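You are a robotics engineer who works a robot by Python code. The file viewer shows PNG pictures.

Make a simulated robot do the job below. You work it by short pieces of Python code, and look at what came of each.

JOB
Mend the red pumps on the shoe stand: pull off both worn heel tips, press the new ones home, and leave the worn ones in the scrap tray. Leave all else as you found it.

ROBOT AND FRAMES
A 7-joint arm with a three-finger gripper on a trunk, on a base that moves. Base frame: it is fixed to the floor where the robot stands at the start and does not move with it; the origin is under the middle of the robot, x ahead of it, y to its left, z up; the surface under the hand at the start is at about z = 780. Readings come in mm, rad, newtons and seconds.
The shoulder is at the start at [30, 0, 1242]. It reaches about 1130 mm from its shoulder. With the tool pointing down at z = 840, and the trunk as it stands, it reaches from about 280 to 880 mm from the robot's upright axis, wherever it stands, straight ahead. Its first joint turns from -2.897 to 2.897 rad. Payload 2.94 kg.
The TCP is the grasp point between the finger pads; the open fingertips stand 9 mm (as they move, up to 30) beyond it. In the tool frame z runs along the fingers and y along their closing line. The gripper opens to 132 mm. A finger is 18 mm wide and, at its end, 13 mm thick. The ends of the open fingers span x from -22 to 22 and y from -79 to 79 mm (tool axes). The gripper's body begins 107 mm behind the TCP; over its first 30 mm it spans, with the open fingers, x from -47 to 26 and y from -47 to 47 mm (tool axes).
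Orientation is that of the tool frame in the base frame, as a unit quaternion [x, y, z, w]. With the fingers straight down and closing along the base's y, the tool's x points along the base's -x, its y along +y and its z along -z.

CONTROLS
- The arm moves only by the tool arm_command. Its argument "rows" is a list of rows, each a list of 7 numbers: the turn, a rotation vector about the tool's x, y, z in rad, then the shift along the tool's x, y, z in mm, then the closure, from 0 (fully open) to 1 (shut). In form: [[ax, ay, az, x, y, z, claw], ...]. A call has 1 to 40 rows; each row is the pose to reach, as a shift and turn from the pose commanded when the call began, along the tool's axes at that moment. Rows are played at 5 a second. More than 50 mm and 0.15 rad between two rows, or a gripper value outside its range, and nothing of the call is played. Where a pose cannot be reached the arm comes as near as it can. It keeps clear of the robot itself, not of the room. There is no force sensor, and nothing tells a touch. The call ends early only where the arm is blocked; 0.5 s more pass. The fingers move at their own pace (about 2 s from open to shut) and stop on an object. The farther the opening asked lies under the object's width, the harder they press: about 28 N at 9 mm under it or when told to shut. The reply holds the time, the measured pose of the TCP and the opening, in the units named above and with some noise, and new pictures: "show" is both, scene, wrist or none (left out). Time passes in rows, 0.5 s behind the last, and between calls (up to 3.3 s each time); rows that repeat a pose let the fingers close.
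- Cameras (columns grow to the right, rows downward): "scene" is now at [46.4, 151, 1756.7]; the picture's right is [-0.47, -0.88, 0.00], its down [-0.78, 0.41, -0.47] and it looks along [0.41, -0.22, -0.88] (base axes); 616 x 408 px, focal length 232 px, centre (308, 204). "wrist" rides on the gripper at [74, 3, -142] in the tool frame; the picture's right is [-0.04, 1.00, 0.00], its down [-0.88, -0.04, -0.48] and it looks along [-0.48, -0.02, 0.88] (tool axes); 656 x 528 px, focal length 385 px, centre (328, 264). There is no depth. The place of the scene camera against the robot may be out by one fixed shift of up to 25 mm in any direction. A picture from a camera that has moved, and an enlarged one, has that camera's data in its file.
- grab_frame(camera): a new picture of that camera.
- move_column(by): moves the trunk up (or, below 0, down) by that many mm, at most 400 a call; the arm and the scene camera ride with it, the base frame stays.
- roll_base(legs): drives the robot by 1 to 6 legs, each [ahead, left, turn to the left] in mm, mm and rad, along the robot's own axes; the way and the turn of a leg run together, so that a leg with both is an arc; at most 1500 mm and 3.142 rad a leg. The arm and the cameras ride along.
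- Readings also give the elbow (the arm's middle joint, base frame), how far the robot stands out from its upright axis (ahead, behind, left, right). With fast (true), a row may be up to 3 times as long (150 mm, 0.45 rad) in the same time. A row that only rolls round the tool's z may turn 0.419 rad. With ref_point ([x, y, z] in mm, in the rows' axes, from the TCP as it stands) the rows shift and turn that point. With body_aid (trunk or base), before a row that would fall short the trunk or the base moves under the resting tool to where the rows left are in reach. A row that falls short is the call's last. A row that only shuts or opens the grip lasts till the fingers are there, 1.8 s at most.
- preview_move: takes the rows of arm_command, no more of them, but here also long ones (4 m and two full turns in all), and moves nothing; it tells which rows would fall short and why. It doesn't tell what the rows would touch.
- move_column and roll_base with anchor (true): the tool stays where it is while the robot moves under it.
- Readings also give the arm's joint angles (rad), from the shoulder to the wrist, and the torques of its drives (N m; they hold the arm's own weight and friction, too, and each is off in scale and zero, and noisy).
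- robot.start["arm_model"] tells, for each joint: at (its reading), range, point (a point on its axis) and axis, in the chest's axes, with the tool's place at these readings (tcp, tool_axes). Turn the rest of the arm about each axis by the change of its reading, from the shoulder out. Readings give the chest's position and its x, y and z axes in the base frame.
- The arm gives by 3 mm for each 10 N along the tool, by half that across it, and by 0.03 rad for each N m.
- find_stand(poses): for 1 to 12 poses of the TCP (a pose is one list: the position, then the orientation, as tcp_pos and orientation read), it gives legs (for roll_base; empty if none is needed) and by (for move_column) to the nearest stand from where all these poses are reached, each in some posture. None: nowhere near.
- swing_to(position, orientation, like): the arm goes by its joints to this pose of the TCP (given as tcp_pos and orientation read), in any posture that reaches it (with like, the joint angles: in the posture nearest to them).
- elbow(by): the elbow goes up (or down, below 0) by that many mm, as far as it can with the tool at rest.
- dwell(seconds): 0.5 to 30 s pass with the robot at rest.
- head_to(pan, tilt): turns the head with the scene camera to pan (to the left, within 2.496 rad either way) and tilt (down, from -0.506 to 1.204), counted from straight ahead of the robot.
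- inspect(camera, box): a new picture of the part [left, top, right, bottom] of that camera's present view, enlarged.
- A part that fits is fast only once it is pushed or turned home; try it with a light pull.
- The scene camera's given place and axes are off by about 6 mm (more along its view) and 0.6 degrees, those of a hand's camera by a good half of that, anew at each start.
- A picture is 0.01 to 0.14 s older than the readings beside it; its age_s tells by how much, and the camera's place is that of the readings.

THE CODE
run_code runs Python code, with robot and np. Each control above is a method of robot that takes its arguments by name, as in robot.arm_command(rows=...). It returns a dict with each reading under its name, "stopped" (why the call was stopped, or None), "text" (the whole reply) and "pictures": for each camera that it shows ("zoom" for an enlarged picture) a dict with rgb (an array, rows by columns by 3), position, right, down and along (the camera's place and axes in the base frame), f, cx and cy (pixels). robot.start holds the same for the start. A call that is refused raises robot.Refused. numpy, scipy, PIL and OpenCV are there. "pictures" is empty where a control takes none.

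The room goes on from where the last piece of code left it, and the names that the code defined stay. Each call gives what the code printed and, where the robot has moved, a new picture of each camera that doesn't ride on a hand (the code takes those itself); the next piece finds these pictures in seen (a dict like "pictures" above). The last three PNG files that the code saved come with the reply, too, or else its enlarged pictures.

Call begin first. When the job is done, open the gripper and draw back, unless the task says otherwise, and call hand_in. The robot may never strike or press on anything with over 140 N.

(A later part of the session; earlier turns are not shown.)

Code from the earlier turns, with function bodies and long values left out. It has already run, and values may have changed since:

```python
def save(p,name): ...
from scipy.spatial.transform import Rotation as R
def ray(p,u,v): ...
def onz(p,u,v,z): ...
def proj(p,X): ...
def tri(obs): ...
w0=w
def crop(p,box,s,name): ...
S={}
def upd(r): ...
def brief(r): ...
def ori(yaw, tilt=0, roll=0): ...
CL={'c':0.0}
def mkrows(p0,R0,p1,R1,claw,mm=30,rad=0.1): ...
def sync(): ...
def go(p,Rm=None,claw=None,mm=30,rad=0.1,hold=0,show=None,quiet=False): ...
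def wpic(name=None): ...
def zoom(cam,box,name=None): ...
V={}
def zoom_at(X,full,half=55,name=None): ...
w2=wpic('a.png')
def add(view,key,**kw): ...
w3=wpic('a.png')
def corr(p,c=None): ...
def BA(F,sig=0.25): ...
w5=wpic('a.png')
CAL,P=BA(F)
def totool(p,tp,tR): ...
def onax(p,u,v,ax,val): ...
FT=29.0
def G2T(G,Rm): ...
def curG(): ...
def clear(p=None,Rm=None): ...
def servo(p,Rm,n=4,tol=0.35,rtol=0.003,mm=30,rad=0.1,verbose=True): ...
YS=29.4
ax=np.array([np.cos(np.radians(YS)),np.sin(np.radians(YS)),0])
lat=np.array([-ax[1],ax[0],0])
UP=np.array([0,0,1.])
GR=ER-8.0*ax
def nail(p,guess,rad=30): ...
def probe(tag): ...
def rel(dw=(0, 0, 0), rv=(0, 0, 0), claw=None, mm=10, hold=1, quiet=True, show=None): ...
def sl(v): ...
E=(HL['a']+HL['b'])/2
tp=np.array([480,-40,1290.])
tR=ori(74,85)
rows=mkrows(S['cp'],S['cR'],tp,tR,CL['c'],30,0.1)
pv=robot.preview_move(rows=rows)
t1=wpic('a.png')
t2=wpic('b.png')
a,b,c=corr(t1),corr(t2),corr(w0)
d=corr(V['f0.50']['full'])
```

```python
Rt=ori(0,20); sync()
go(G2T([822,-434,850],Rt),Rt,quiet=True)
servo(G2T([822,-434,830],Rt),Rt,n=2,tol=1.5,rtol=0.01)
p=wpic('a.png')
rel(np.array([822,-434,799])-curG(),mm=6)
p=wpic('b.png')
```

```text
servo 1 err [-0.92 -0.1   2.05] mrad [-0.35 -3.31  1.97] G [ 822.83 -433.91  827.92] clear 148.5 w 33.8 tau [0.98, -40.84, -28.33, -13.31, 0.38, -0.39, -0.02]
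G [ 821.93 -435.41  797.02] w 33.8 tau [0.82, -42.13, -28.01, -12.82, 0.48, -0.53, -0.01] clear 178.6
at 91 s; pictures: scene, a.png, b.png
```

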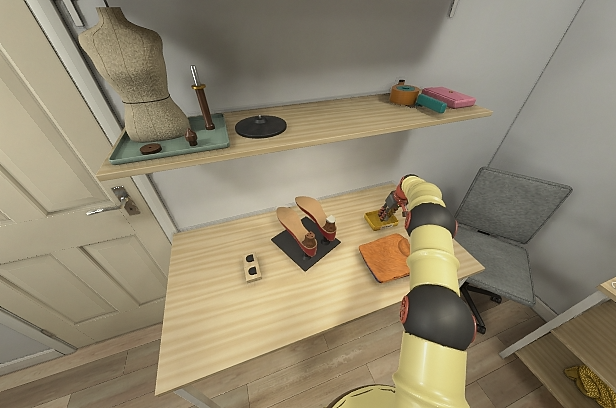

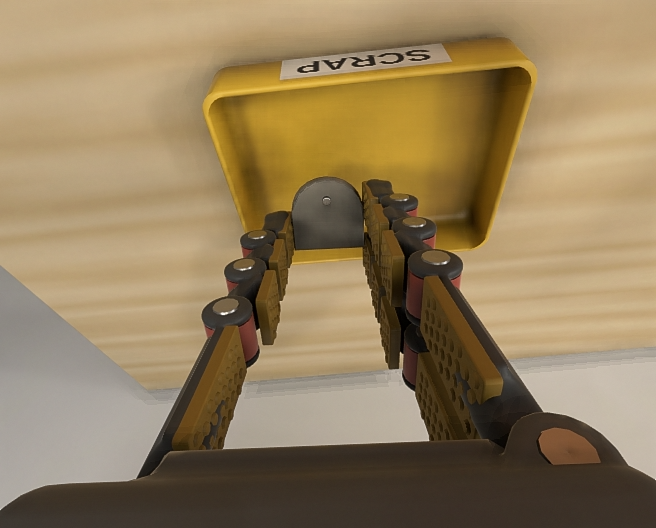

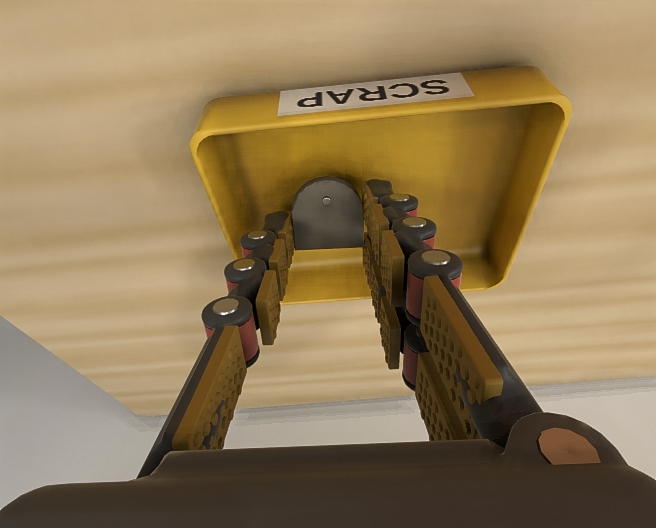

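```python
rel(-2*UP)
rel(claw=0.67,hold=5)
rel(50*UP,mm=10)
p=wpic('a.png')
sync()
go([670,-300,1010],ori(10,18),claw=0.62,quiet=True)
Rw2=ori(YS,14)
go(G2T(GR+UP*50-ax*50,Rw2),Rw2,quiet=True); print(clear(),curG())
print('planned clear',[clear(G2T(GR+UP*h,Rw2),Rw2) for h in (0,10,20,30)])
p=wpic('b.png')
```

```text
G [ 823.44 -434.33  797.06] w 33.8 tau [1.16, -40.12, -26.24, -12.42, 0.37, -0.22, -0.02] clear 178.8
G [ 822.48 -433.92  796.24] w 43.9 tau [0.12, -41.57, -28.23, -13.75, 0.42, -0.45, 0.06] clear 179.5
G [ 823.68 -435.86  845.94] w 43.9 tau [0.12, -41.65, -28.2, -13.37, 0.55, -0.48, -0.01] clear 131.4
60.2 [ 686.41 -123.94 1000.56]
planned clear [np.float64(38.5), np.float64(31.5), np.float64(25.2), np.float64(19.9)]
at 100 s; pictures: scene, a.png, b.png
```

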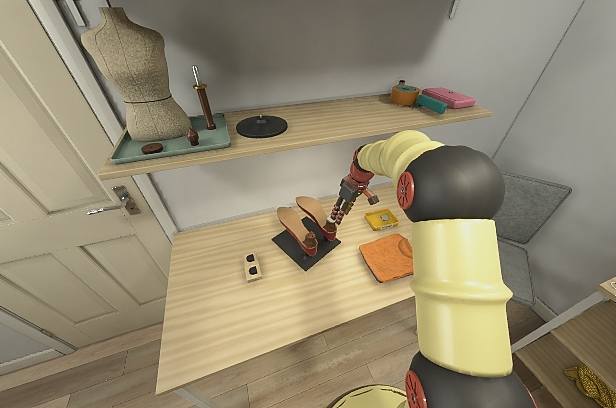

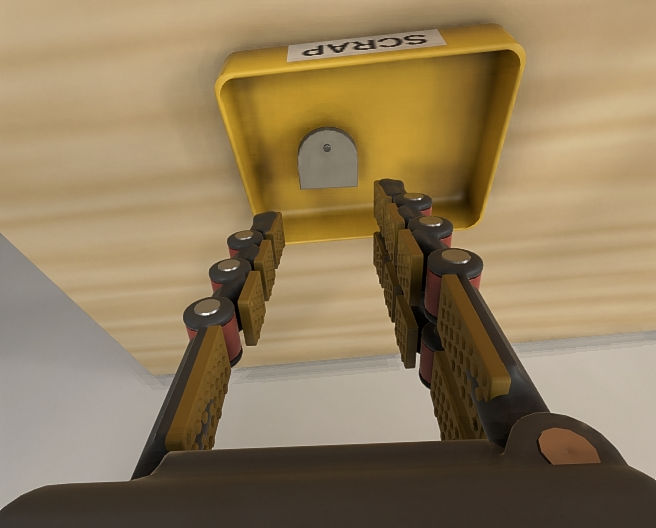

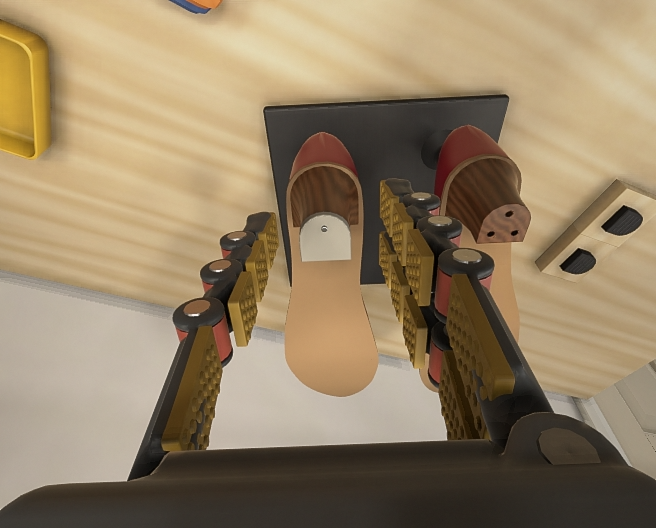

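```python
Rw2=ori(YS,13); sync()
go(G2T(GR+UP*22-ax*20,Rw2),Rw2,quiet=True,mm=15)
servo(G2T(GR+UP*14,Rw2),Rw2,n=2,tol=1.5,rtol=0.006,mm=8)
z=zoom('wrist',[250,160,410,289],'b.png'); zc=corr(z)
print([(k,proj(zc,P[k])) for k in ('Rn','Ra','Rb')])
r=robot.inspect(camera='scene',box=[290,110,410,250]); save(r['pictures']['zoom'],'c.png')
```

```text
servo 1 err [-1.01  1.18  0.46] mrad [-4.84 -6.39 -2.56] G [ 732.49 -102.45  965.52] clear 22.9 w 50.1 tau [0.41, -31.06, -25.04, -11.93, 0.39, -0.22, 0.0]
[('Rn', array([345.8 , 103.43])), ('Ra', array([221.95, 289.32])), ('Rb', array([485.07, 277.67]))]
at 103 s; pictures: scene, b.png, c.png
```

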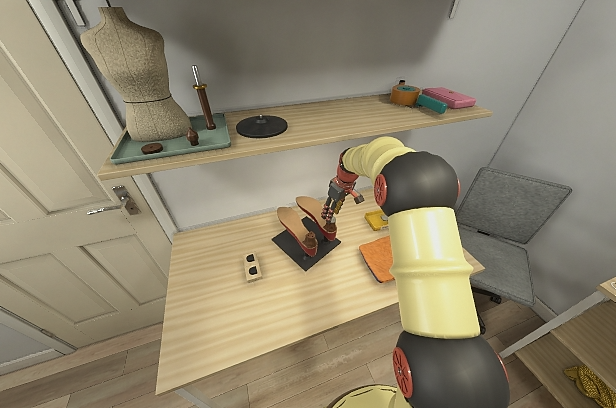

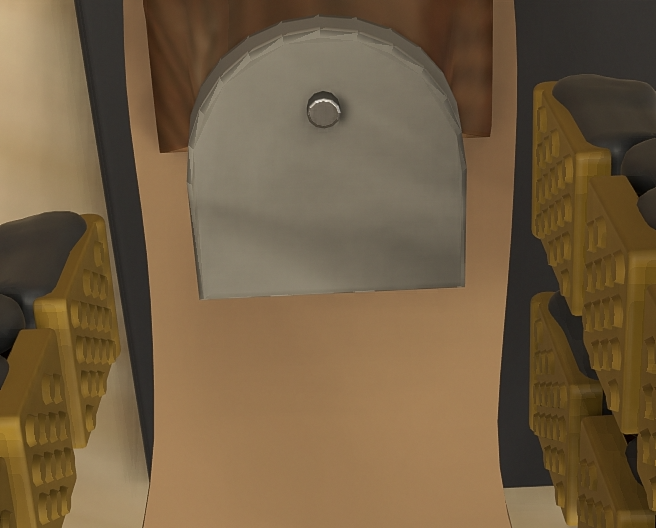

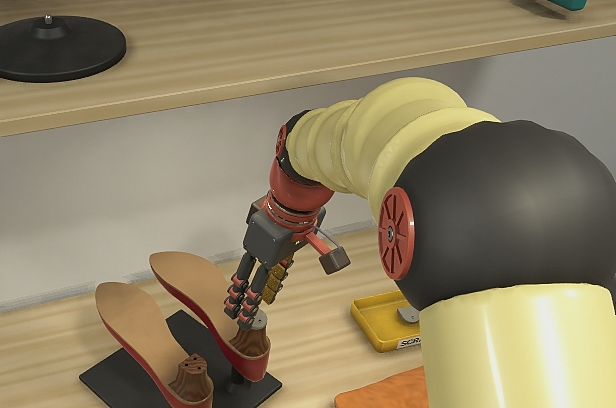

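```python
ZT=totool(z,S['p'],S['R'])   # same zoom box as used for the held left tip
for zz in (19,21):
    a_=onax(ZT,186,375,2,zz); b_=onax(ZT,462,362,2,zz); print(a_,b_,(a_+b_)/2,np.linalg.norm(a_-b_))
a_=onz(zc,200,299,960.2); b_=onz(zc,465,287,960.2); print(a_,b_,np.linalg.norm(a_-b_),np.degrees(np.arctan2(*(b_-a_)[[1,0]]))-90)
tgt=(a_+b_)/2-7.5*ax+0.7*lat; tgt[2]=951.8
print('move',sl(tgt-curG()))
rel(tgt-curG(),mm=4)
rel(claw=0.70,hold=3)
z=zoom('wrist',[250,160,410,289],'b.png'); zc=corr(z)
r=robot.inspect(camera='scene',box=[305,195,355,245]); save(r['pictures']['zoom'],'c.png')
```

```text
[-10.03 -18.94  19.  ] [-9.9  13.49 19.  ] [-9.97 -2.73 19.  ] 32.4344408272318
[-11.03 -19.18  21.  ] [-10.89  13.65  21.  ] [-10.96  -2.77  21.  ] 32.82540673307527
[ 749.55 -113.7   960.2 ] [733.15 -84.47 960.2 ] 33.515855781730046 29.297437254172294
move [  1.87  -0.72 -13.72]
G [ 734.22 -101.07  953.94] w 50.1 tau [0.62, -30.35, -25.63, -12.58, 0.43, -0.04, -0.02] clear 31.0
G [ 734.57 -101.09  954.03] w 39.9 tau [0.47, -30.47, -25.35, -12.88, 0.37, -0.17, 0.06] clear 30.2
at 106 s; pictures: scene, b.png, c.png
```

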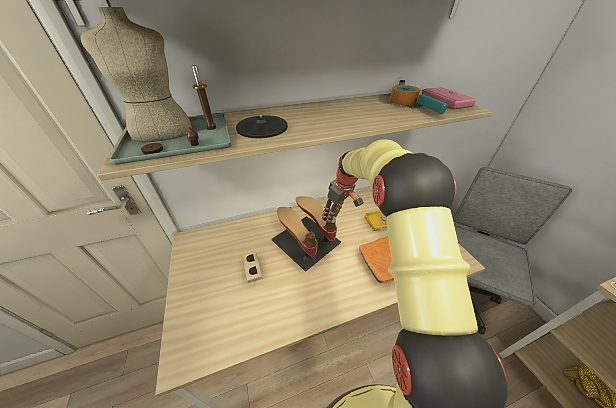

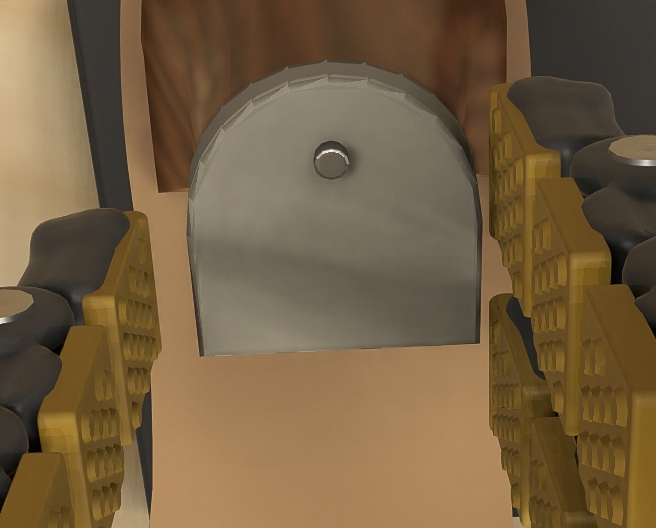

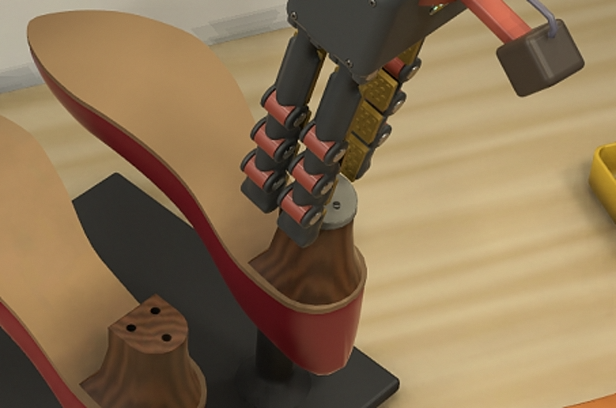

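```python
print(ZT['position'],ZT['along'],totool(z,S['p'],S['R'])['position'])
Ts=[totool(V[k]['full'],V[k]['p'],V[k]['Rm']) for k in V]
for k,t in zip(V,Ts): print(k,t['position'],np.round(t['along']*1000),np.round(t['right']*1000))
CP=np.median([t['position'] for t in Ts],0)
CM=R.from_matrix([np.array([t['right'],t['down'],t['along']]).T for t in Ts]).mean().as_matrix()
def camT(p):
    q=dict(p); q['position']=CP; q['right'],q['down'],q['along']=CM.T; return q
def toolpose(p):
    q=corr(p); M=np.array([q['right'],q['down'],q['along']]).T; Rt=M@CM.T
    return q['position']-Rt@CP, R.from_matrix(Rt)
zt=camT(z)
for n,(ua,va,ub,vb) in dict(heldL=(186,375,462,362),now=(200,356,479,344)).items():
  for zz in (21,23,25):
    a_=onax(zt,ua,va,2,zz); b_=onax(zt,ub,vb,2,zz); print(n,(a_+b_)/2,np.linalg.norm(a_-b_))
tp,tR=toolpose(z); print(tp+tR.apply([0,0,FT]),curG())
```

```text
[  72.4     0.53 -146.92] [-0.48 -0.02  0.88] [  74.29    0.67 -144.84]
1 [  74.07    2.25 -143.43] [-476.  -21.  879.] [-48. 999.  -2.]
2 [  73.86    0.16 -146.41] [-476.  -16.  879.] [-44. 999.  -6.]
3 [  74.33    2.76 -145.58] [-476.  -18.  879.] [-45. 999.  -3.]
4 [  71.93    2.11 -146.3 ] [-475.  -19.  880.] [-44. 999.  -3.]
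5 [  72.58    0.01 -145.53] [-476.  -17.  879.] [-47. 999.  -6.]
f0.50 [  73.78    2.04 -145.88] [-475.  -17.  880.] [-47. 999.  -6.]
f0.75 [  73.59    2.04 -146.01] [-474.  -18.  881.] [-47. 999.  -5.]
6 [  74.86   -1.01 -146.69] [-476.  -18.  879.] [-47. 999.  -5.]
7 [  73.98    2.23 -144.93] [-477.  -21.  879.] [-46. 999.  -2.]
heldL [-8.74 -0.6  21.  ] 32.599193594754894
heldL [-9.73 -0.63 23.  ] 32.98988873985621
heldL [-10.72  -0.66  25.  ] 33.380583884957545
now [-6.41  1.33 21.  ] 32.7380725820397
now [-7.37  1.32 23.  ] 33.13043216543246
now [-8.33  1.31 25.  ] 33.522791748825206
[ 734.68 -102.43  952.65] [ 734.57 -101.09  954.03]
at 106 s; pictures: none, as the robot has not moved
```

```python
rel(1.8*lat-1.0*ax-1.2*UP)
z=zoom('wrist',[250,160,410,289],'a.png')
rel(claw=0.84,hold=6)
z=zoom('wrist',[250,160,410,289],'b.png')
for i in range(4):
    rel(3*UP,mm=1.5)
z=zoom('wrist',[250,160,410,289],'c.png')
```

```text
G [ 732.87 -101.49  952.13] w 39.9 tau [0.28, -31.23, -25.2, -12.5, 0.44, -0.19, -0.06] clear 32.8
G [ 733.01 -101.11  951.62] w 34.1 tau [0.01, -32.04, -26.57, -13.72, 0.27, -0.8, 0.14] clear 32.6
G [ 733.   -101.05  951.62] w 34.1 tau [2.23, -38.73, -32.31, -16.95, 0.48, -0.77, -0.14] clear 32.6
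G [ 732.67 -101.19  957.03] w 34.1 tau [-1.03, -39.23, -34.21, -18.28, 0.92, -1.06, 0.08] clear 29.3
G [ 734.08 -100.96  962.46] w 34.1 tau [0.37, -29.77, -25.51, -13.05, 0.32, -0.18, 0.08] clear 25.3
G [ 732.28 -100.96  964.76] w 34.1 tau [0.43, -29.95, -25.69, -13.22, 0.24, -0.04, 0.11] clear 25.1
at 112 s; pictures: scene, a.png, b.png, c.png
```

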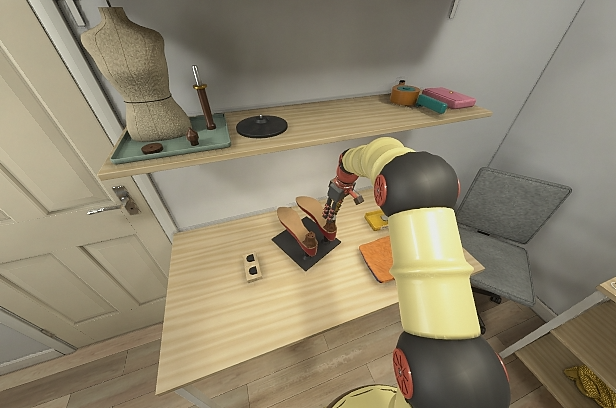

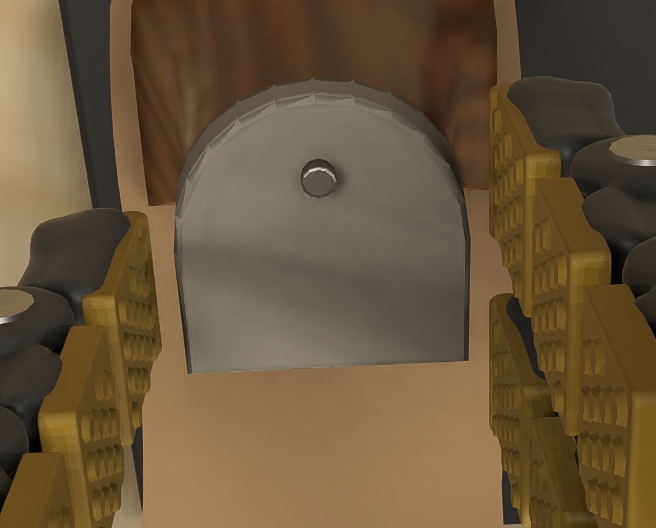

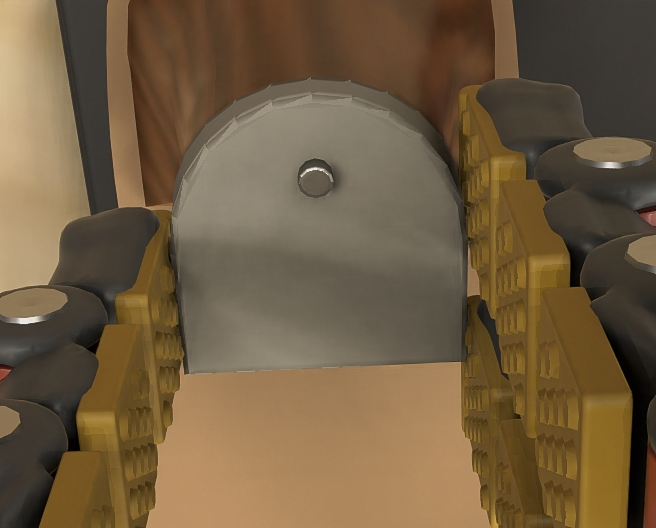

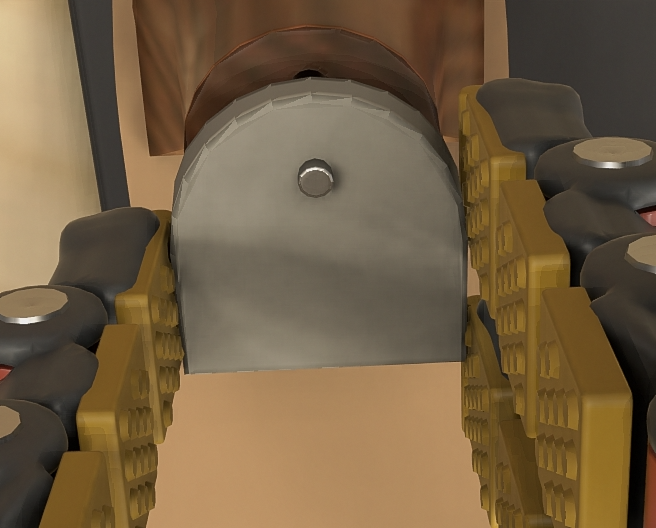

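```python
refR=z
rel(6*UP,mm=3)
z=zoom('wrist',[250,130,410,259],'a.png'); refR2=z; GrefR2=curG()
rel(10*UP-25*ax,mm=8)
sync()
go(G2T([670,-160,1000],Rw2),Rw2,quiet=True)
go([680,-320,990],ori(5,18),quiet=True)
go(G2T([806,-380,850],Rt),Rt,quiet=True)
servo(G2T([806,-380,830],Rt),Rt,n=2,tol=1.5,rtol=0.01)
p=wpic('b.png')
rel(np.array([808,-380,798])-curG(),mm=6)
p=wpic('c.png')
```

```text
G [733.18 -99.66 972.06] w 34.1 tau [0.34, -30.5, -25.25, -12.76, 0.32, -0.14, 0.03] clear 19.6
G [ 710.48 -113.36  980.96] w 34.1 tau [0.26, -28.69, -25.58, -13.5, 0.25, -0.13, 0.01] clear 36.0
servo 1 err [-0.72 -0.2   0.45] mrad [-3.36  4.91  7.53] G [ 806.85 -379.78  829.6 ] clear 151.9 w 34.1 tau [-0.35, -39.75, -27.42, -13.27, 0.29, -0.43, 0.13]
G [ 808.85 -378.68  796.8 ] w 34.1 tau [0.78, -40.02, -27.3, -12.22, 0.35, -0.5, 0.0] clear 182.4
at 124 s; pictures: scene, a.png, b.png, c.png
```

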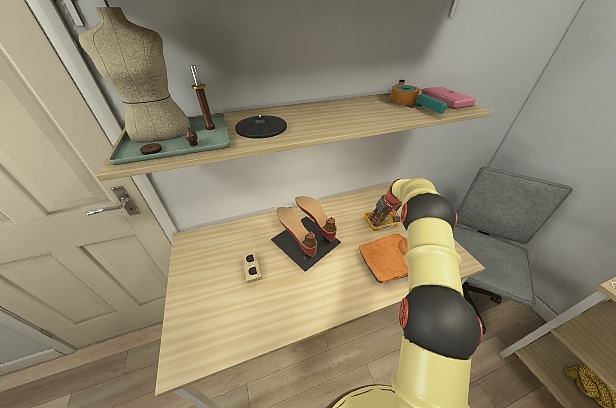

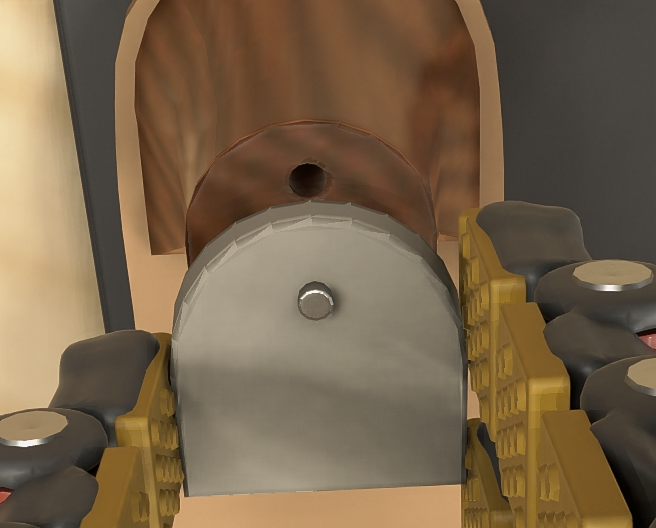

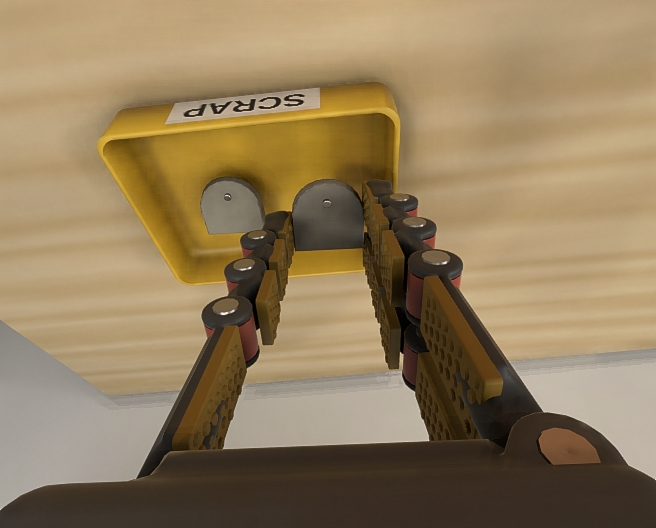

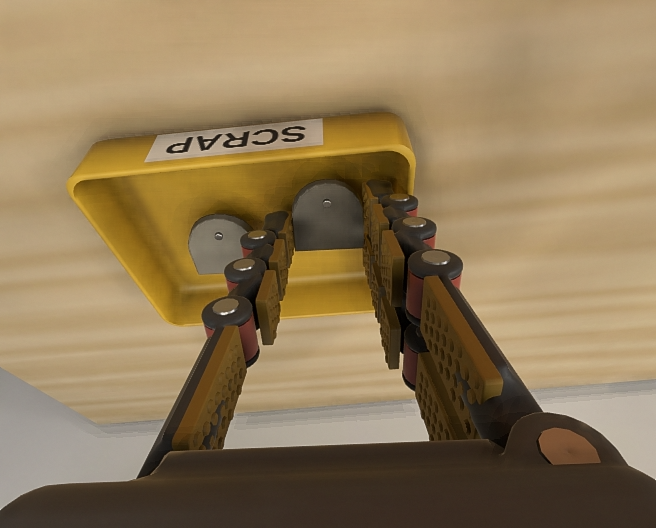

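```python
rel(np.array([0,-4,-1.5]))
rel(claw=0.69,hold=5)
rel(55*UP,mm=10)
p=wpic('a.png')
sync()
go([660,-300,1030],ori(0,15),quiet=True)
go([580,0,1060],ori(-20,10),quiet=True)
go([640,260,960],ori(-50,5),claw=0.55,hold=2)
n1=wpic('b.png')
```

```text
G [ 806.85 -383.74  796.7 ] w 34.1 tau [1.62, -37.21, -26.51, -11.79, 0.08, -0.56, 0.13] clear 183.2
G [ 808.68 -383.9   795.84] w 40.9 tau [0.09, -39.52, -27.66, -13.11, 0.36, -0.35, 0.09] clear 182.3
G [ 809.03 -384.61  850.76] w 40.9 tau [0.32, -39.05, -27.93, -13.51, 0.4, -0.46, 0.0] clear 130.6
t 137.0 tcp [636.2, 261.3, 959.7] z-axis [0.056, -0.065, -0.996] yaw -49.8 w 58.7 stopped None
   q [-0.438, 0.389, 0.452, 1.312, -0.099, 0.962, 1.361] tau [-0.22, -30.15, -24.79, -11.87, -0.06, -0.04, 0.03] elbow [283.8, 117.7, 1424.0]
at 137 s; pictures: scene, a.png, b.png
```

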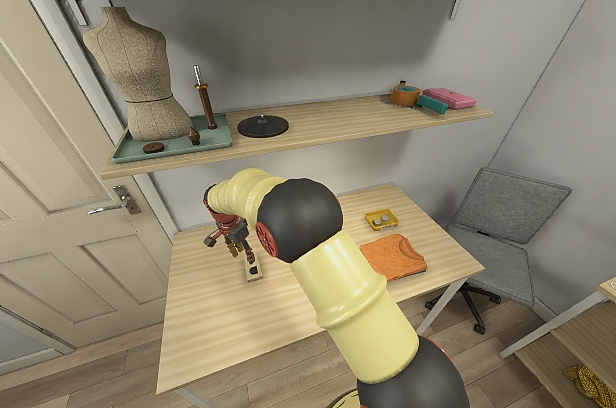

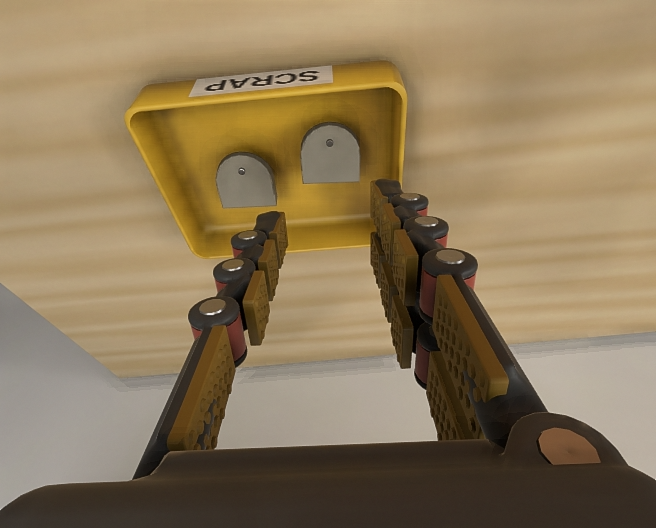

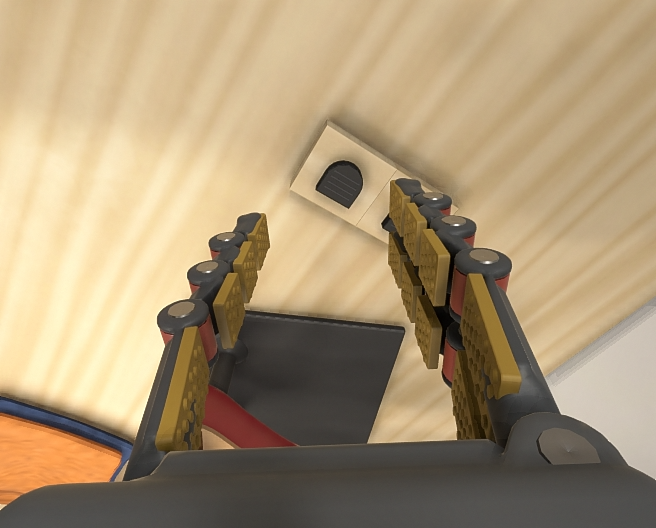

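```python
c=corr(n1); N1=onz(c,340,186,815); print(N1)
N2=N1+np.array([66,6,0])
V[11]=dict(full=n1,A=zoom_at(N1,c,half=55,name='a.png'))
sync()
go([700,275,905],ori(-85,5),claw=0.0,hold=6)
n2=wpic(); c=corr(n2)
V[12]=dict(full=n2,A=zoom_at(N1,c,half=55,name='b.png'),B=zoom_at(N2,c,half=55,name='c.png'))
```

```text
[659.65 244.38 815.  ]
t 139.7 tcp [701.5, 273.2, 905.6] z-axis [0.006, -0.085, -0.996] yaw -85.3 w 131.5 stopped None
   q [-0.415, 0.649, 0.391, 1.072, -0.093, 1.054, 1.95] tau [-0.23, -35.22, -26.51, -12.65, -0.18, 0.11, -0.06] elbow [353.1, 141.6, 1355.5]
at 140 s; pictures: scene, a.png, b.png, c.png
```

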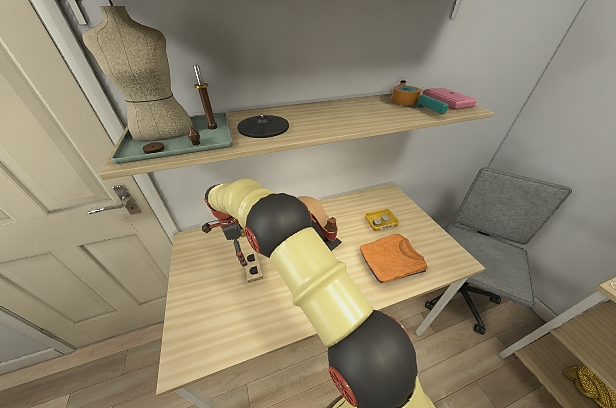

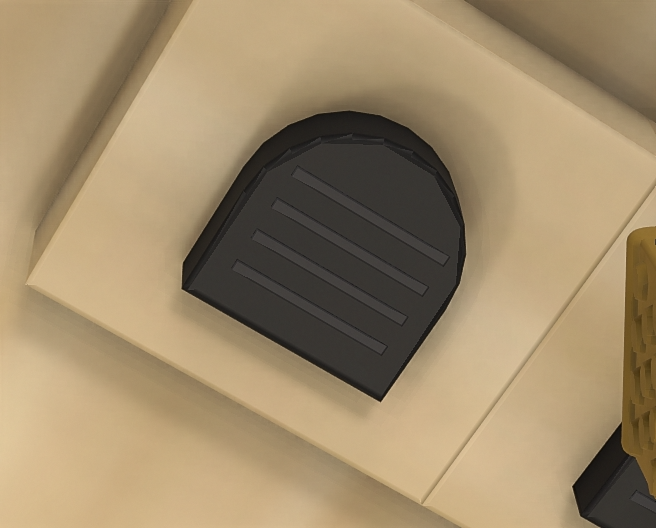

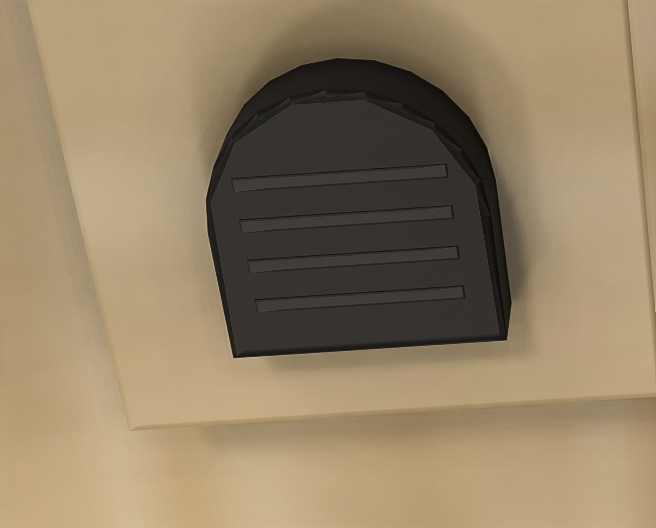

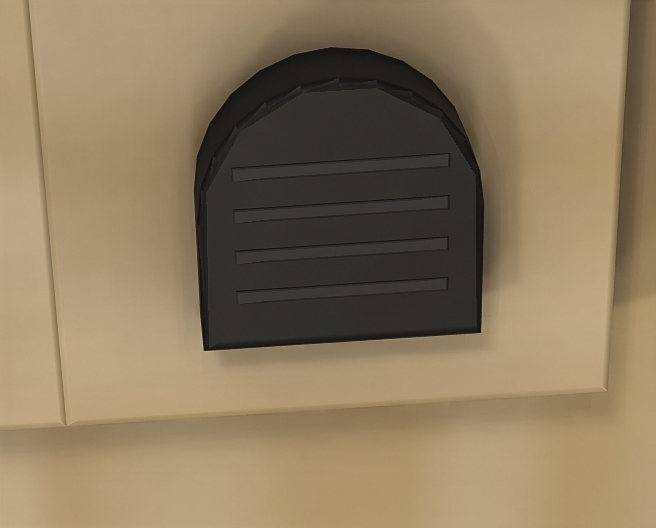

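```python
sync()
go([660,305,865],ori(-60,25),hold=3)
n3=wpic('a.png'); c=corr(n3)
V[13]=dict(full=n3,A=zoom_at(N1,c,half=55,name='b.png'),B=zoom_at(N2,c,half=55,name='c.png'))
```

```text
t 141.6 tcp [660.0, 305.8, 865.9] z-axis [0.211, -0.369, -0.905] yaw -59.6 w 131.5 stopped None
   q [-0.613, 0.623, 0.478, 1.162, -0.534, 0.983, 1.981] tau [0.3, -34.63, -25.47, -11.47, -0.64, 0.49, 0.14] elbow [314.8, 201.5, 1345.5]
at 142 s; pictures: scene, a.png, b.png, c.png
```

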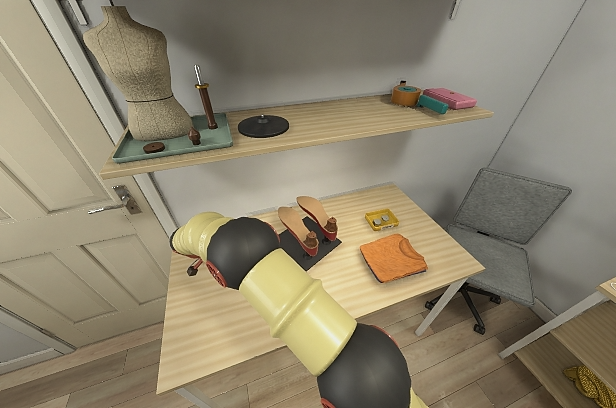

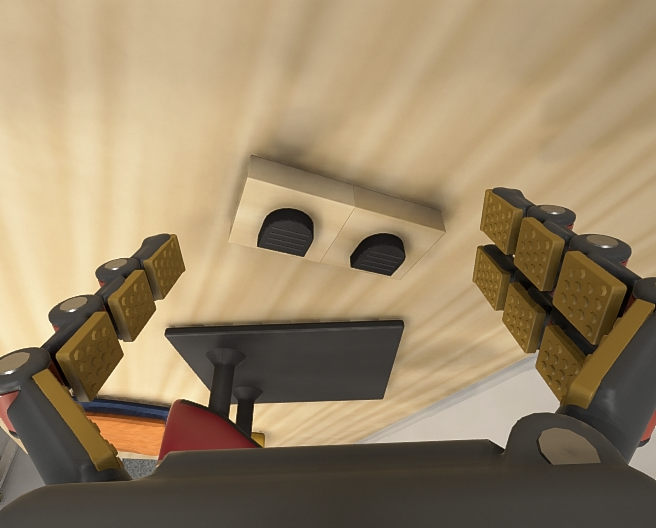

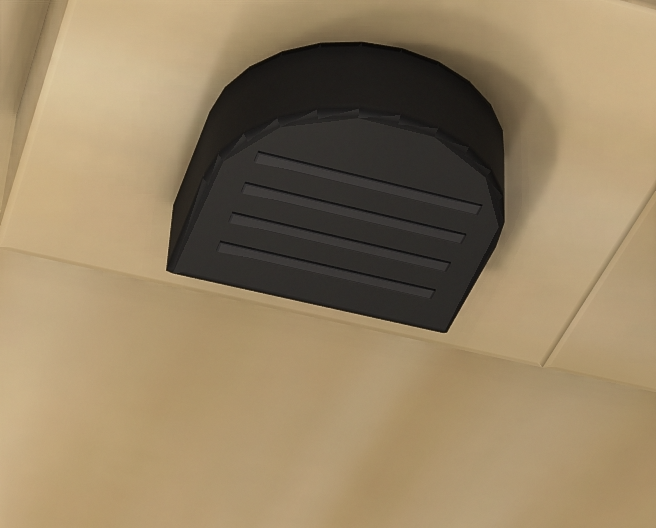

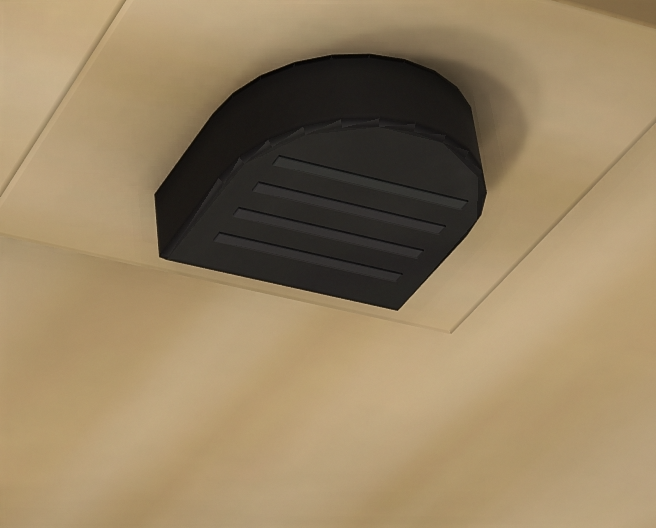

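```python
def T(*obs): 
    X,res=tri([(corr(V[v][k]),u,vv) for v,k,u,vv in obs]); return X,res
Q={}
Q['Aa']=T((11,'A',183,288),(12,'A',233,358),(13,'A',167,270))
Q['Ab']=T((11,'A',381,401),(12,'A',507,340),(13,'A',447,332))
Q['Aab']=T((11,'A',183,263),(13,'A',173,205))
Q['Ba']=T((12,'B',204,351),(13,'B',159,257))
Q['Bb']=T((12,'B',481,332),(13,'B',398,310))
Q['blk1']=T((11,'A',27,286),(12,'A',131,430))
Q['blkm']=T((11,'A',424,503),(12,'B',65,425),(13,'A',545,366))
Q['blk2']=T((12,'B',606,391),(13,'B',451,332))
for k,v in Q.items(): print(k,*v)
for k in 'AB':
    d=Q[k+'b'][0]-Q[k+'a'][0]; print(k,np.linalg.norm(d),np.degrees(np.arctan2(d[1],d[0]))-90)
# thickness: vertical drop from top corner to bottom corner
for k,top,(u,v) in (('A','Aa',(173,205)),('B','Ba',(155,195))):
    c=corr(V[13][k]); X=Q[top][0]
    print([ (t,proj(c,X-UP*t).round(1)) for t in (0,9,10,11)],(u,v))
```

```text
Aa [647.57 228.68 809.07] [array([-1.2, -4.4]), array([3.6, 1.4]), array([-0.3,  2.5])]
Ab [679.23 231.78 808.57] [array([-0.4, -3.3]), array([2.2, 2.2]), array([0.1, 1. ])]
Aab [647.99 227.67 798.75] [array([-1.7, -1.1]), array([2.4, 0.9])]
Ba [712.84 235.63 808.55] [array([-0.6,  0.6]), array([ 0.7, -0.4])]
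Bb [744.56 238.98 808.36] [array([-1.4,  1.6]), array([ 1.8, -0.8])]
blk1 [632.54 213.42 801.22] [array([ 0.6, -4. ]), array([1.9, 4.1])]
blkm [697.55 220.03 799.49] [array([-0.6, -3.1]), array([2.8, 1.2]), array([-0.8,  1.5])]
blk2 [762.99 226.7  798.66] [array([-0.5,  0.5]), array([ 0.6, -0.3])]
A 31.816449880038228 -84.40223652703807
B 31.896305978049813 -83.95929552820384
[(0, array([166.7, 272.5])), (9, array([173.9, 208.5])), (10, array([174.6, 201.6])), (11, array([175.4, 194.7]))] (173, 205)
[(0, array([159.7, 256.6])), (9, array([155.4, 195.2])), (10, array([154.9, 188.5])), (11, array([154.5, 181.9]))] (155, 195)
at 142 s; pictures: none, as the robot has not moved
```

```python
YN=-84.2
axn=np.array([np.cos(np.radians(YN)),np.sin(np.radians(YN)),0]); latn=np.array([-axn[1],axn[0],0])
def sn(v): return np.array([v@axn,v@latn,v[2]])
EA=(Q['Aa'][0]+Q['Ab'][0])/2; EB=(Q['Ba'][0]+Q['Bb'][0])/2
GA=EA-8*axn; GA[2]=802
Rn=ori(YN,4); sync()
go(G2T(GA+UP*45,Rn),Rn,claw=0.63,hold=3,quiet=True)
servo(G2T(GA+UP*16,Rn),Rn,n=3,tol=1.2,rtol=0.004,mm=8)
BOX=[250,160,410,289]
z=zoom('wrist',BOX,'b.png'); zc=corr(z)
print([(k,proj(zc,Q[k][0])) for k in ('Aa','Ab')])
```

```text
servo 2 err [-0.21 -0.9  -0.17] mrad [-3.3   0.72  4.95] G [662.82 239.18 818.16] clear 141.6 w 48.1 tau [0.06, -33.4, -24.39, -10.89, -0.06, 0.1, -0.01]
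[('Aa', array([211.86, 306.79])), ('Ab', array([461.45, 293.58]))]
at 146 s; pictures: scene, b.png
```

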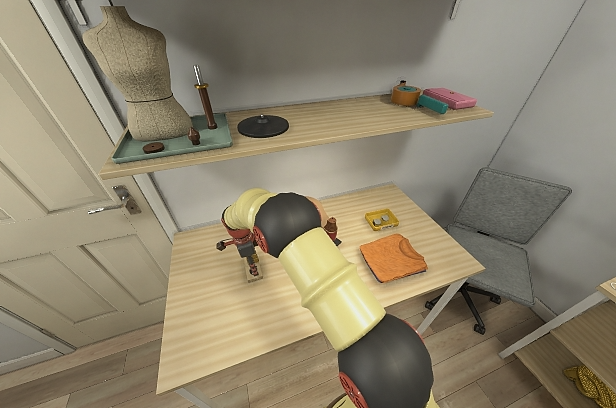

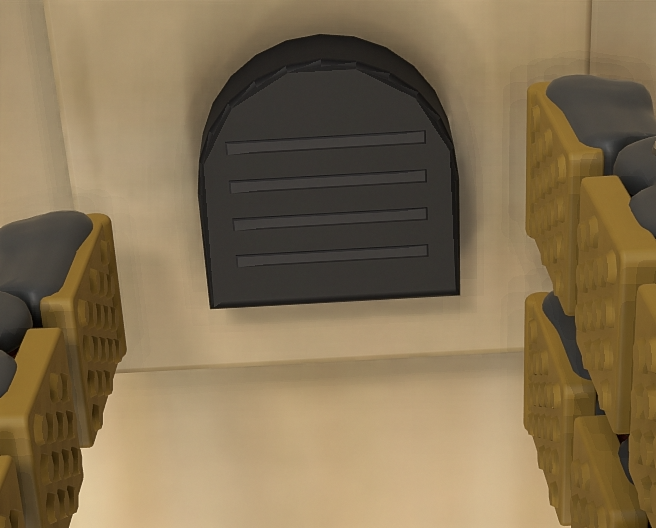

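```python
def pairT(z,pa,pb,W,up=None):
    # two level points of known distance -> tool-frame positions
    zt=camT(z); up=S['R'].inv().apply(UP) if up is None else up
    o,da=ray(zt,*pa); _,db=ray(zt,*pb)
    A=da/(-(da@up)); B=db/(-(db@up)); h=W/np.linalg.norm(A-B)
    return o+A*h,o+B*h
GT=np.array([0,-0.6,FT])
def edgeinfo(z,pa,pb,W):
    a,b=pairT(z,pa,pb,W); m=S['R'].apply((a+b)/2-GT); d=S['R'].apply(b-a)
    yaw=np.degrees(np.arctan2(d[1],d[0]))-90
    Rm=S['R'].as_matrix(); ty=np.degrees(np.arctan2(Rm[1,1],Rm[0,1]))-90
    wr=lambda x:(x+180)%360-180
    print('edge mid tool',(a+b)/2,'yaw diff',round(wr(yaw-ty),2)); return m,wr(yaw-ty)
m,dy=edgeinfo(z,(210,308.5),(460,295),31.85); print(sn(m))
mv=m-8*axn-6.5*UP; print(sn(mv))
rel(mv+2*UP,rv=[0,0,np.radians(dy)],mm=4)
rel(claw=0.71,hold=3)
z=zoom('wrist',BOX,'b.png')
```

```text
edge mid tool [-7.82  0.96 38.12] yaw diff 0.61
[ 8.42  1.52 -8.58]
[  0.42   1.52 -15.08]
G [663.53 238.08 803.26] w 48.1 tau [0.16, -33.1, -25.37, -11.66, -0.19, 0.19, 0.09] clear 155.8
G [663.29 238.24 803.27] w 38.4 tau [0.01, -33.39, -25.11, -10.62, -0.08, 0.18, 0.03] clear 155.8
at 149 s; pictures: scene, b.png
```

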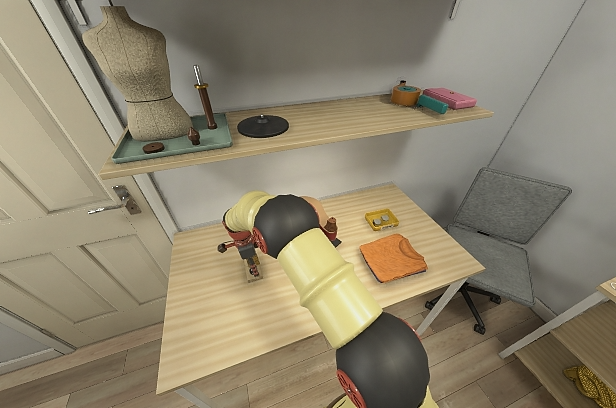

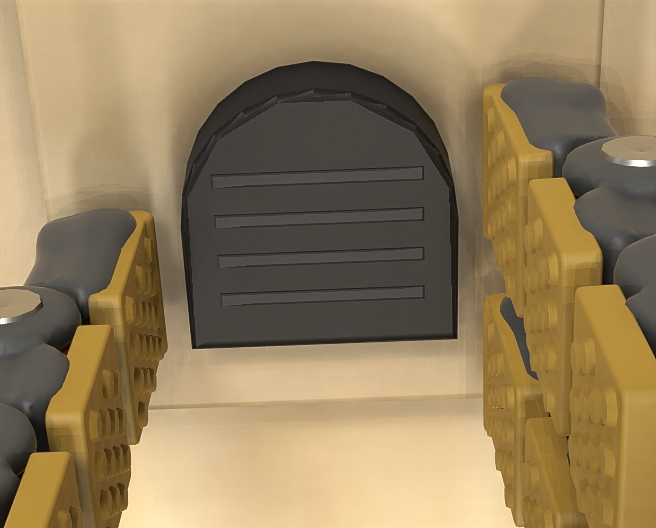

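```python
m,dy=edgeinfo(z,(192,349),(458,338),31.85); print(sn(m))
mv=m-8*axn-6.5*UP; print(sn(mv))
rel(mv,rv=[0,0,np.radians(dy)*0.7],mm=4)
z=zoom('wrist',BOX,'a.png')
rel(claw=0.85,hold=6)
z=zoom('wrist',BOX,'b.png'); Rgrab=S['R']; Ggrab=curG()
```

```text
edge mid tool [-7.28 -0.38 24.77] yaw diff -0.11
[6.97 0.29 4.72]
[-1.03  0.29 -1.78]
G [664.19 239.84 803.27] w 38.4 tau [-0.4, -33.48, -25.41, -11.03, -0.1, 0.21, 0.03] clear 155.5
G [663.19 239.46 803.77] w 31.7 tau [-0.12, -32.95, -24.34, -10.26, -0.1, 0.23, 0.02] clear 155.3
at 151 s; pictures: scene, a.png, b.png
```

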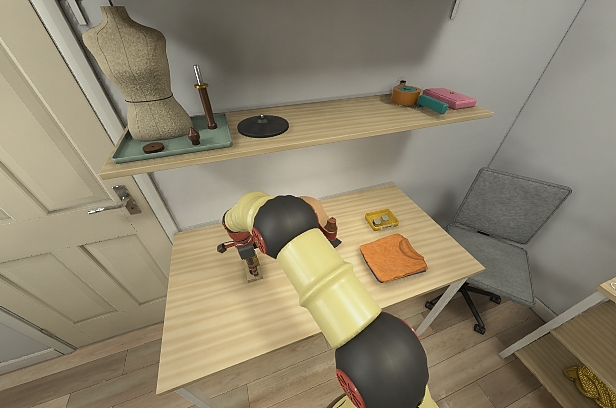

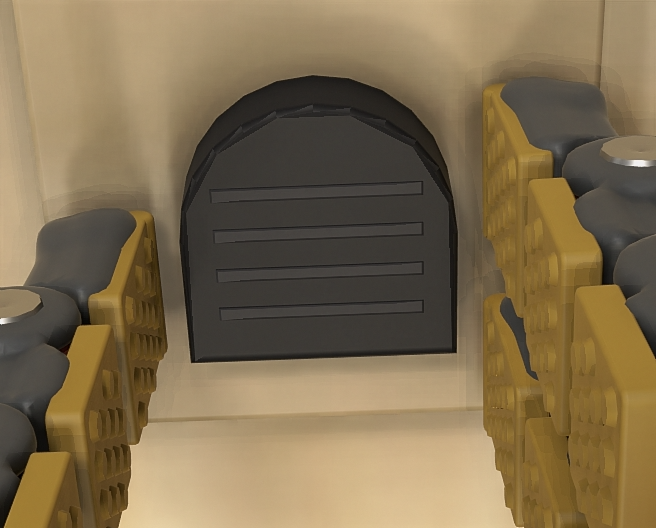

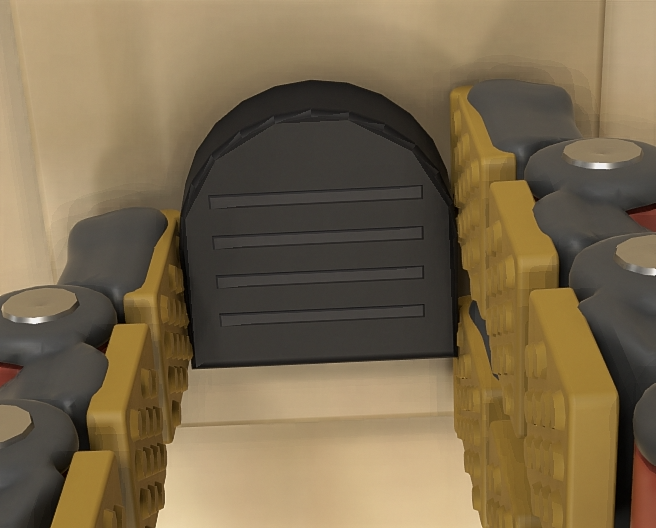

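```python
zg=z
for i in range(4): rel(3*UP,mm=1.5)
rel(20*UP,mm=5)
z=zoom('wrist',BOX,'a.png'); zheld=z
p=wpic('b.png')
```

```text
G [663.89 239.86 807.07] w 31.7 tau [0.34, -32.98, -25.71, -11.08, -0.13, 0.2, -0.02] clear 151.9
G [662.99 238.36 808.57] w 31.7 tau [-0.01, -34.23, -25.05, -10.8, -0.12, 0.15, -0.01] clear 150.7
G [663.84 239.   811.27] w 31.7 tau [-0.7, -33.05, -25.58, -11.56, -0.09, 0.22, 0.1] clear 147.8
G [663.74 238.9  814.67] w 31.7 tau [0.13, -33.68, -24.91, -10.51, -0.11, 0.17, 0.05] clear 144.5
G [663.69 240.66 835.07] w 31.7 tau [0.54, -33.03, -25.82, -12.02, 0.0, 0.18, -0.04] clear 125.1
at 156 s; pictures: scene, a.png, b.png
```

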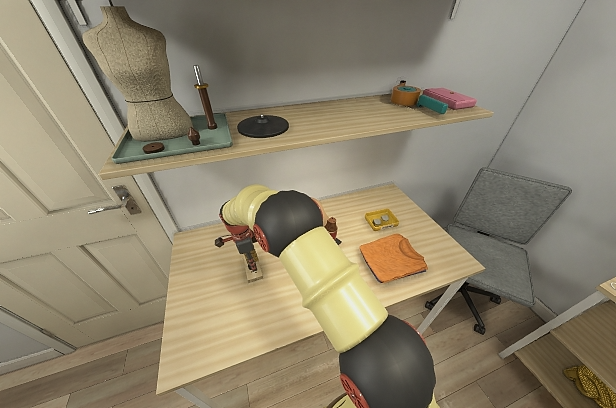

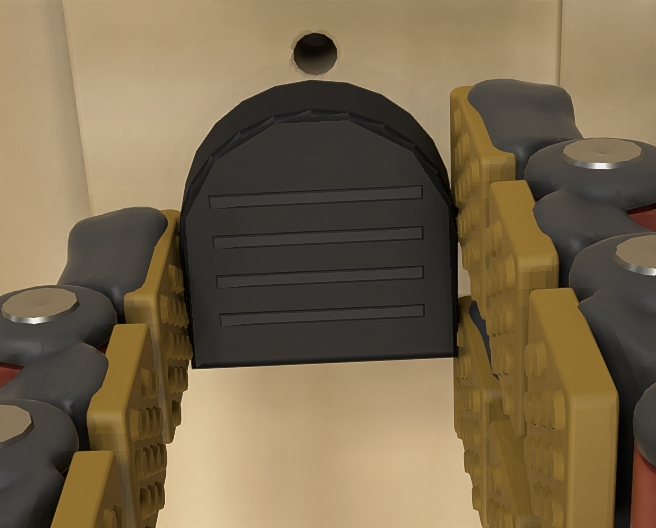

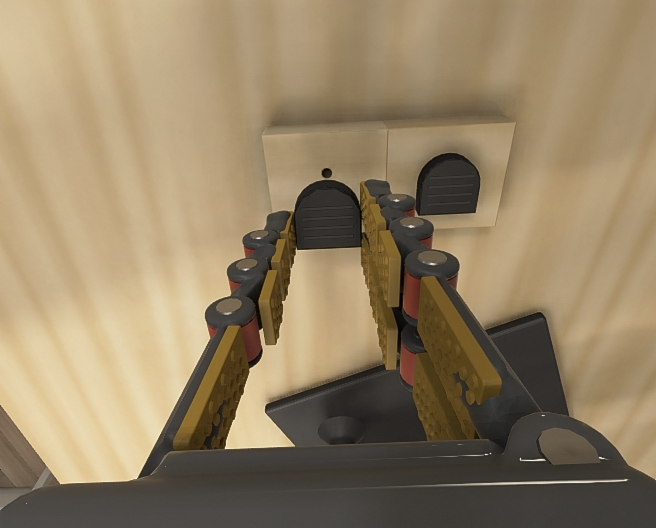

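```python
upT=Rgrab.inv().apply(UP)
def tipframe(z,pa,pb,upT,W=31.85):
    a,b=pairT(z,pa,pb,W,upT); y=(b-a)/np.linalg.norm(b-a); x=np.cross(y,upT); x/=np.linalg.norm(x)
    M=np.array([x,y,np.cross(x,y)]).T   # x toward flat edge, y left, z up
    return (a+b)/2-9.5*upT, M     # origin: bottom of flat edge
TO,TM=tipframe(zheld,(194.5,369),(458,357),upT); print(TO,TM)
pin0=TO+TM@[-23.75,0,0]
for h in (30,31.3,32.5): print(h,proj(camT(zheld),pin0-h*upT))
print('back bottom',proj(camT(zheld),TO+TM@[-31.85,0,0]),'back top',proj(camT(zheld),TO+TM@[-31.85,0,9.5]))
# tool orientation that puts the tip level with yaw YS
Wm=np.array([ax,lat,UP]).T
RL=R.from_matrix(Wm@TM.T); print(RL.as_matrix())
EHL=E.copy(); print(EHL)
def tipto(Ew,Rm): return np.array(Ew)-Rm.apply(TO)
sync()
go([640,240,930],ori(-70,4),quiet=True)
go([590,150,1040],ori(-20,6),quiet=True)
go(tipto(EHL+UP*60-ax*30,RL),RL,quiet=True)
print(clear(tipto(EHL+UP*50+ax*8,RL),RL))
servo(tipto(EHL+UP*50+ax*8,RL),RL,n=3,tol=1.2,rtol=0.004,mm=10)
z=zoom('wrist',[260,110,400,223],'a.png'); zheld2=zoom('wrist',BOX,'b.png')
```

```text
[-9.43 -0.35 34.71] [[-1.    0.   -0.07]
 [ 0.    1.   -0.  ]
 [ 0.07 -0.   -1.  ]]
30 [314.81  61.05]
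31.3 [314.77  57.74]
32.5 [314.73  54.72]
back bottom [312.29  82.16] back top [312.51 112.68]
[[-0.87 -0.49  0.06]
 [-0.49  0.87  0.03]
 [-0.07 -0.   -1.  ]]
[681.76   6.04 950.7 ]
8.0
Traceback (most recent call last):
  File "code45", line 21, in <module>
    servo(tipto(EHL+UP*50+ax*8,RL),RL,n=3,tol=1.2,rtol=0.004,mm=10)
    ~~~~~^^^^^^^^^^^^^^^^^^^^^^^^^^^^^^^^^^^^^^^^^^^^^^^^^^^^^^^^^^
  File "code17", line 12, in servo
    assert clear(np.array(p,float),Rm)>8, clear(np.array(p,float),Rm)
           ^^^^^^^^^^^^^^^^^^^^^^^^^^^^^
AssertionError: 8.0
at 162 s; pictures: scene
```

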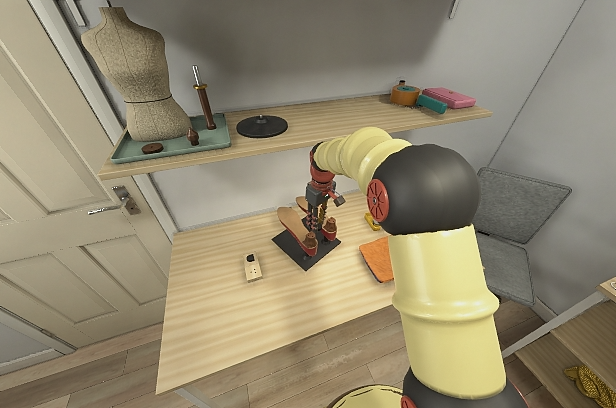

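```python
print([clear(tipto(EHL+UP*h,RL),RL) for h in (12,20,26,35)])
sync()
go(tipto(EHL+UP*32-ax*10,RL),RL,quiet=True,mm=12)
servo(tipto(EHL+UP*26,RL),RL,n=3,tol=1.2,rtol=0.004,mm=6)
BOX2=[272,140,382,228]
z=zoom('wrist',BOX2,'a.png'); zheld2=zoom('wrist',BOX,'b.png')
```

```text
[np.float64(25.7), np.float64(21.9), np.float64(19.5), np.float64(16.9)]
servo 1 err [ 0.22  0.78 -0.75] mrad [-3.11  0.53 -1.81] G [672.82   0.87 982.48] clear 19.7 w 31.7 tau [0.21, -27.81, -23.52, -12.4, 0.19, -0.09, -0.07]
at 164 s; pictures: scene, a.png, b.png
```

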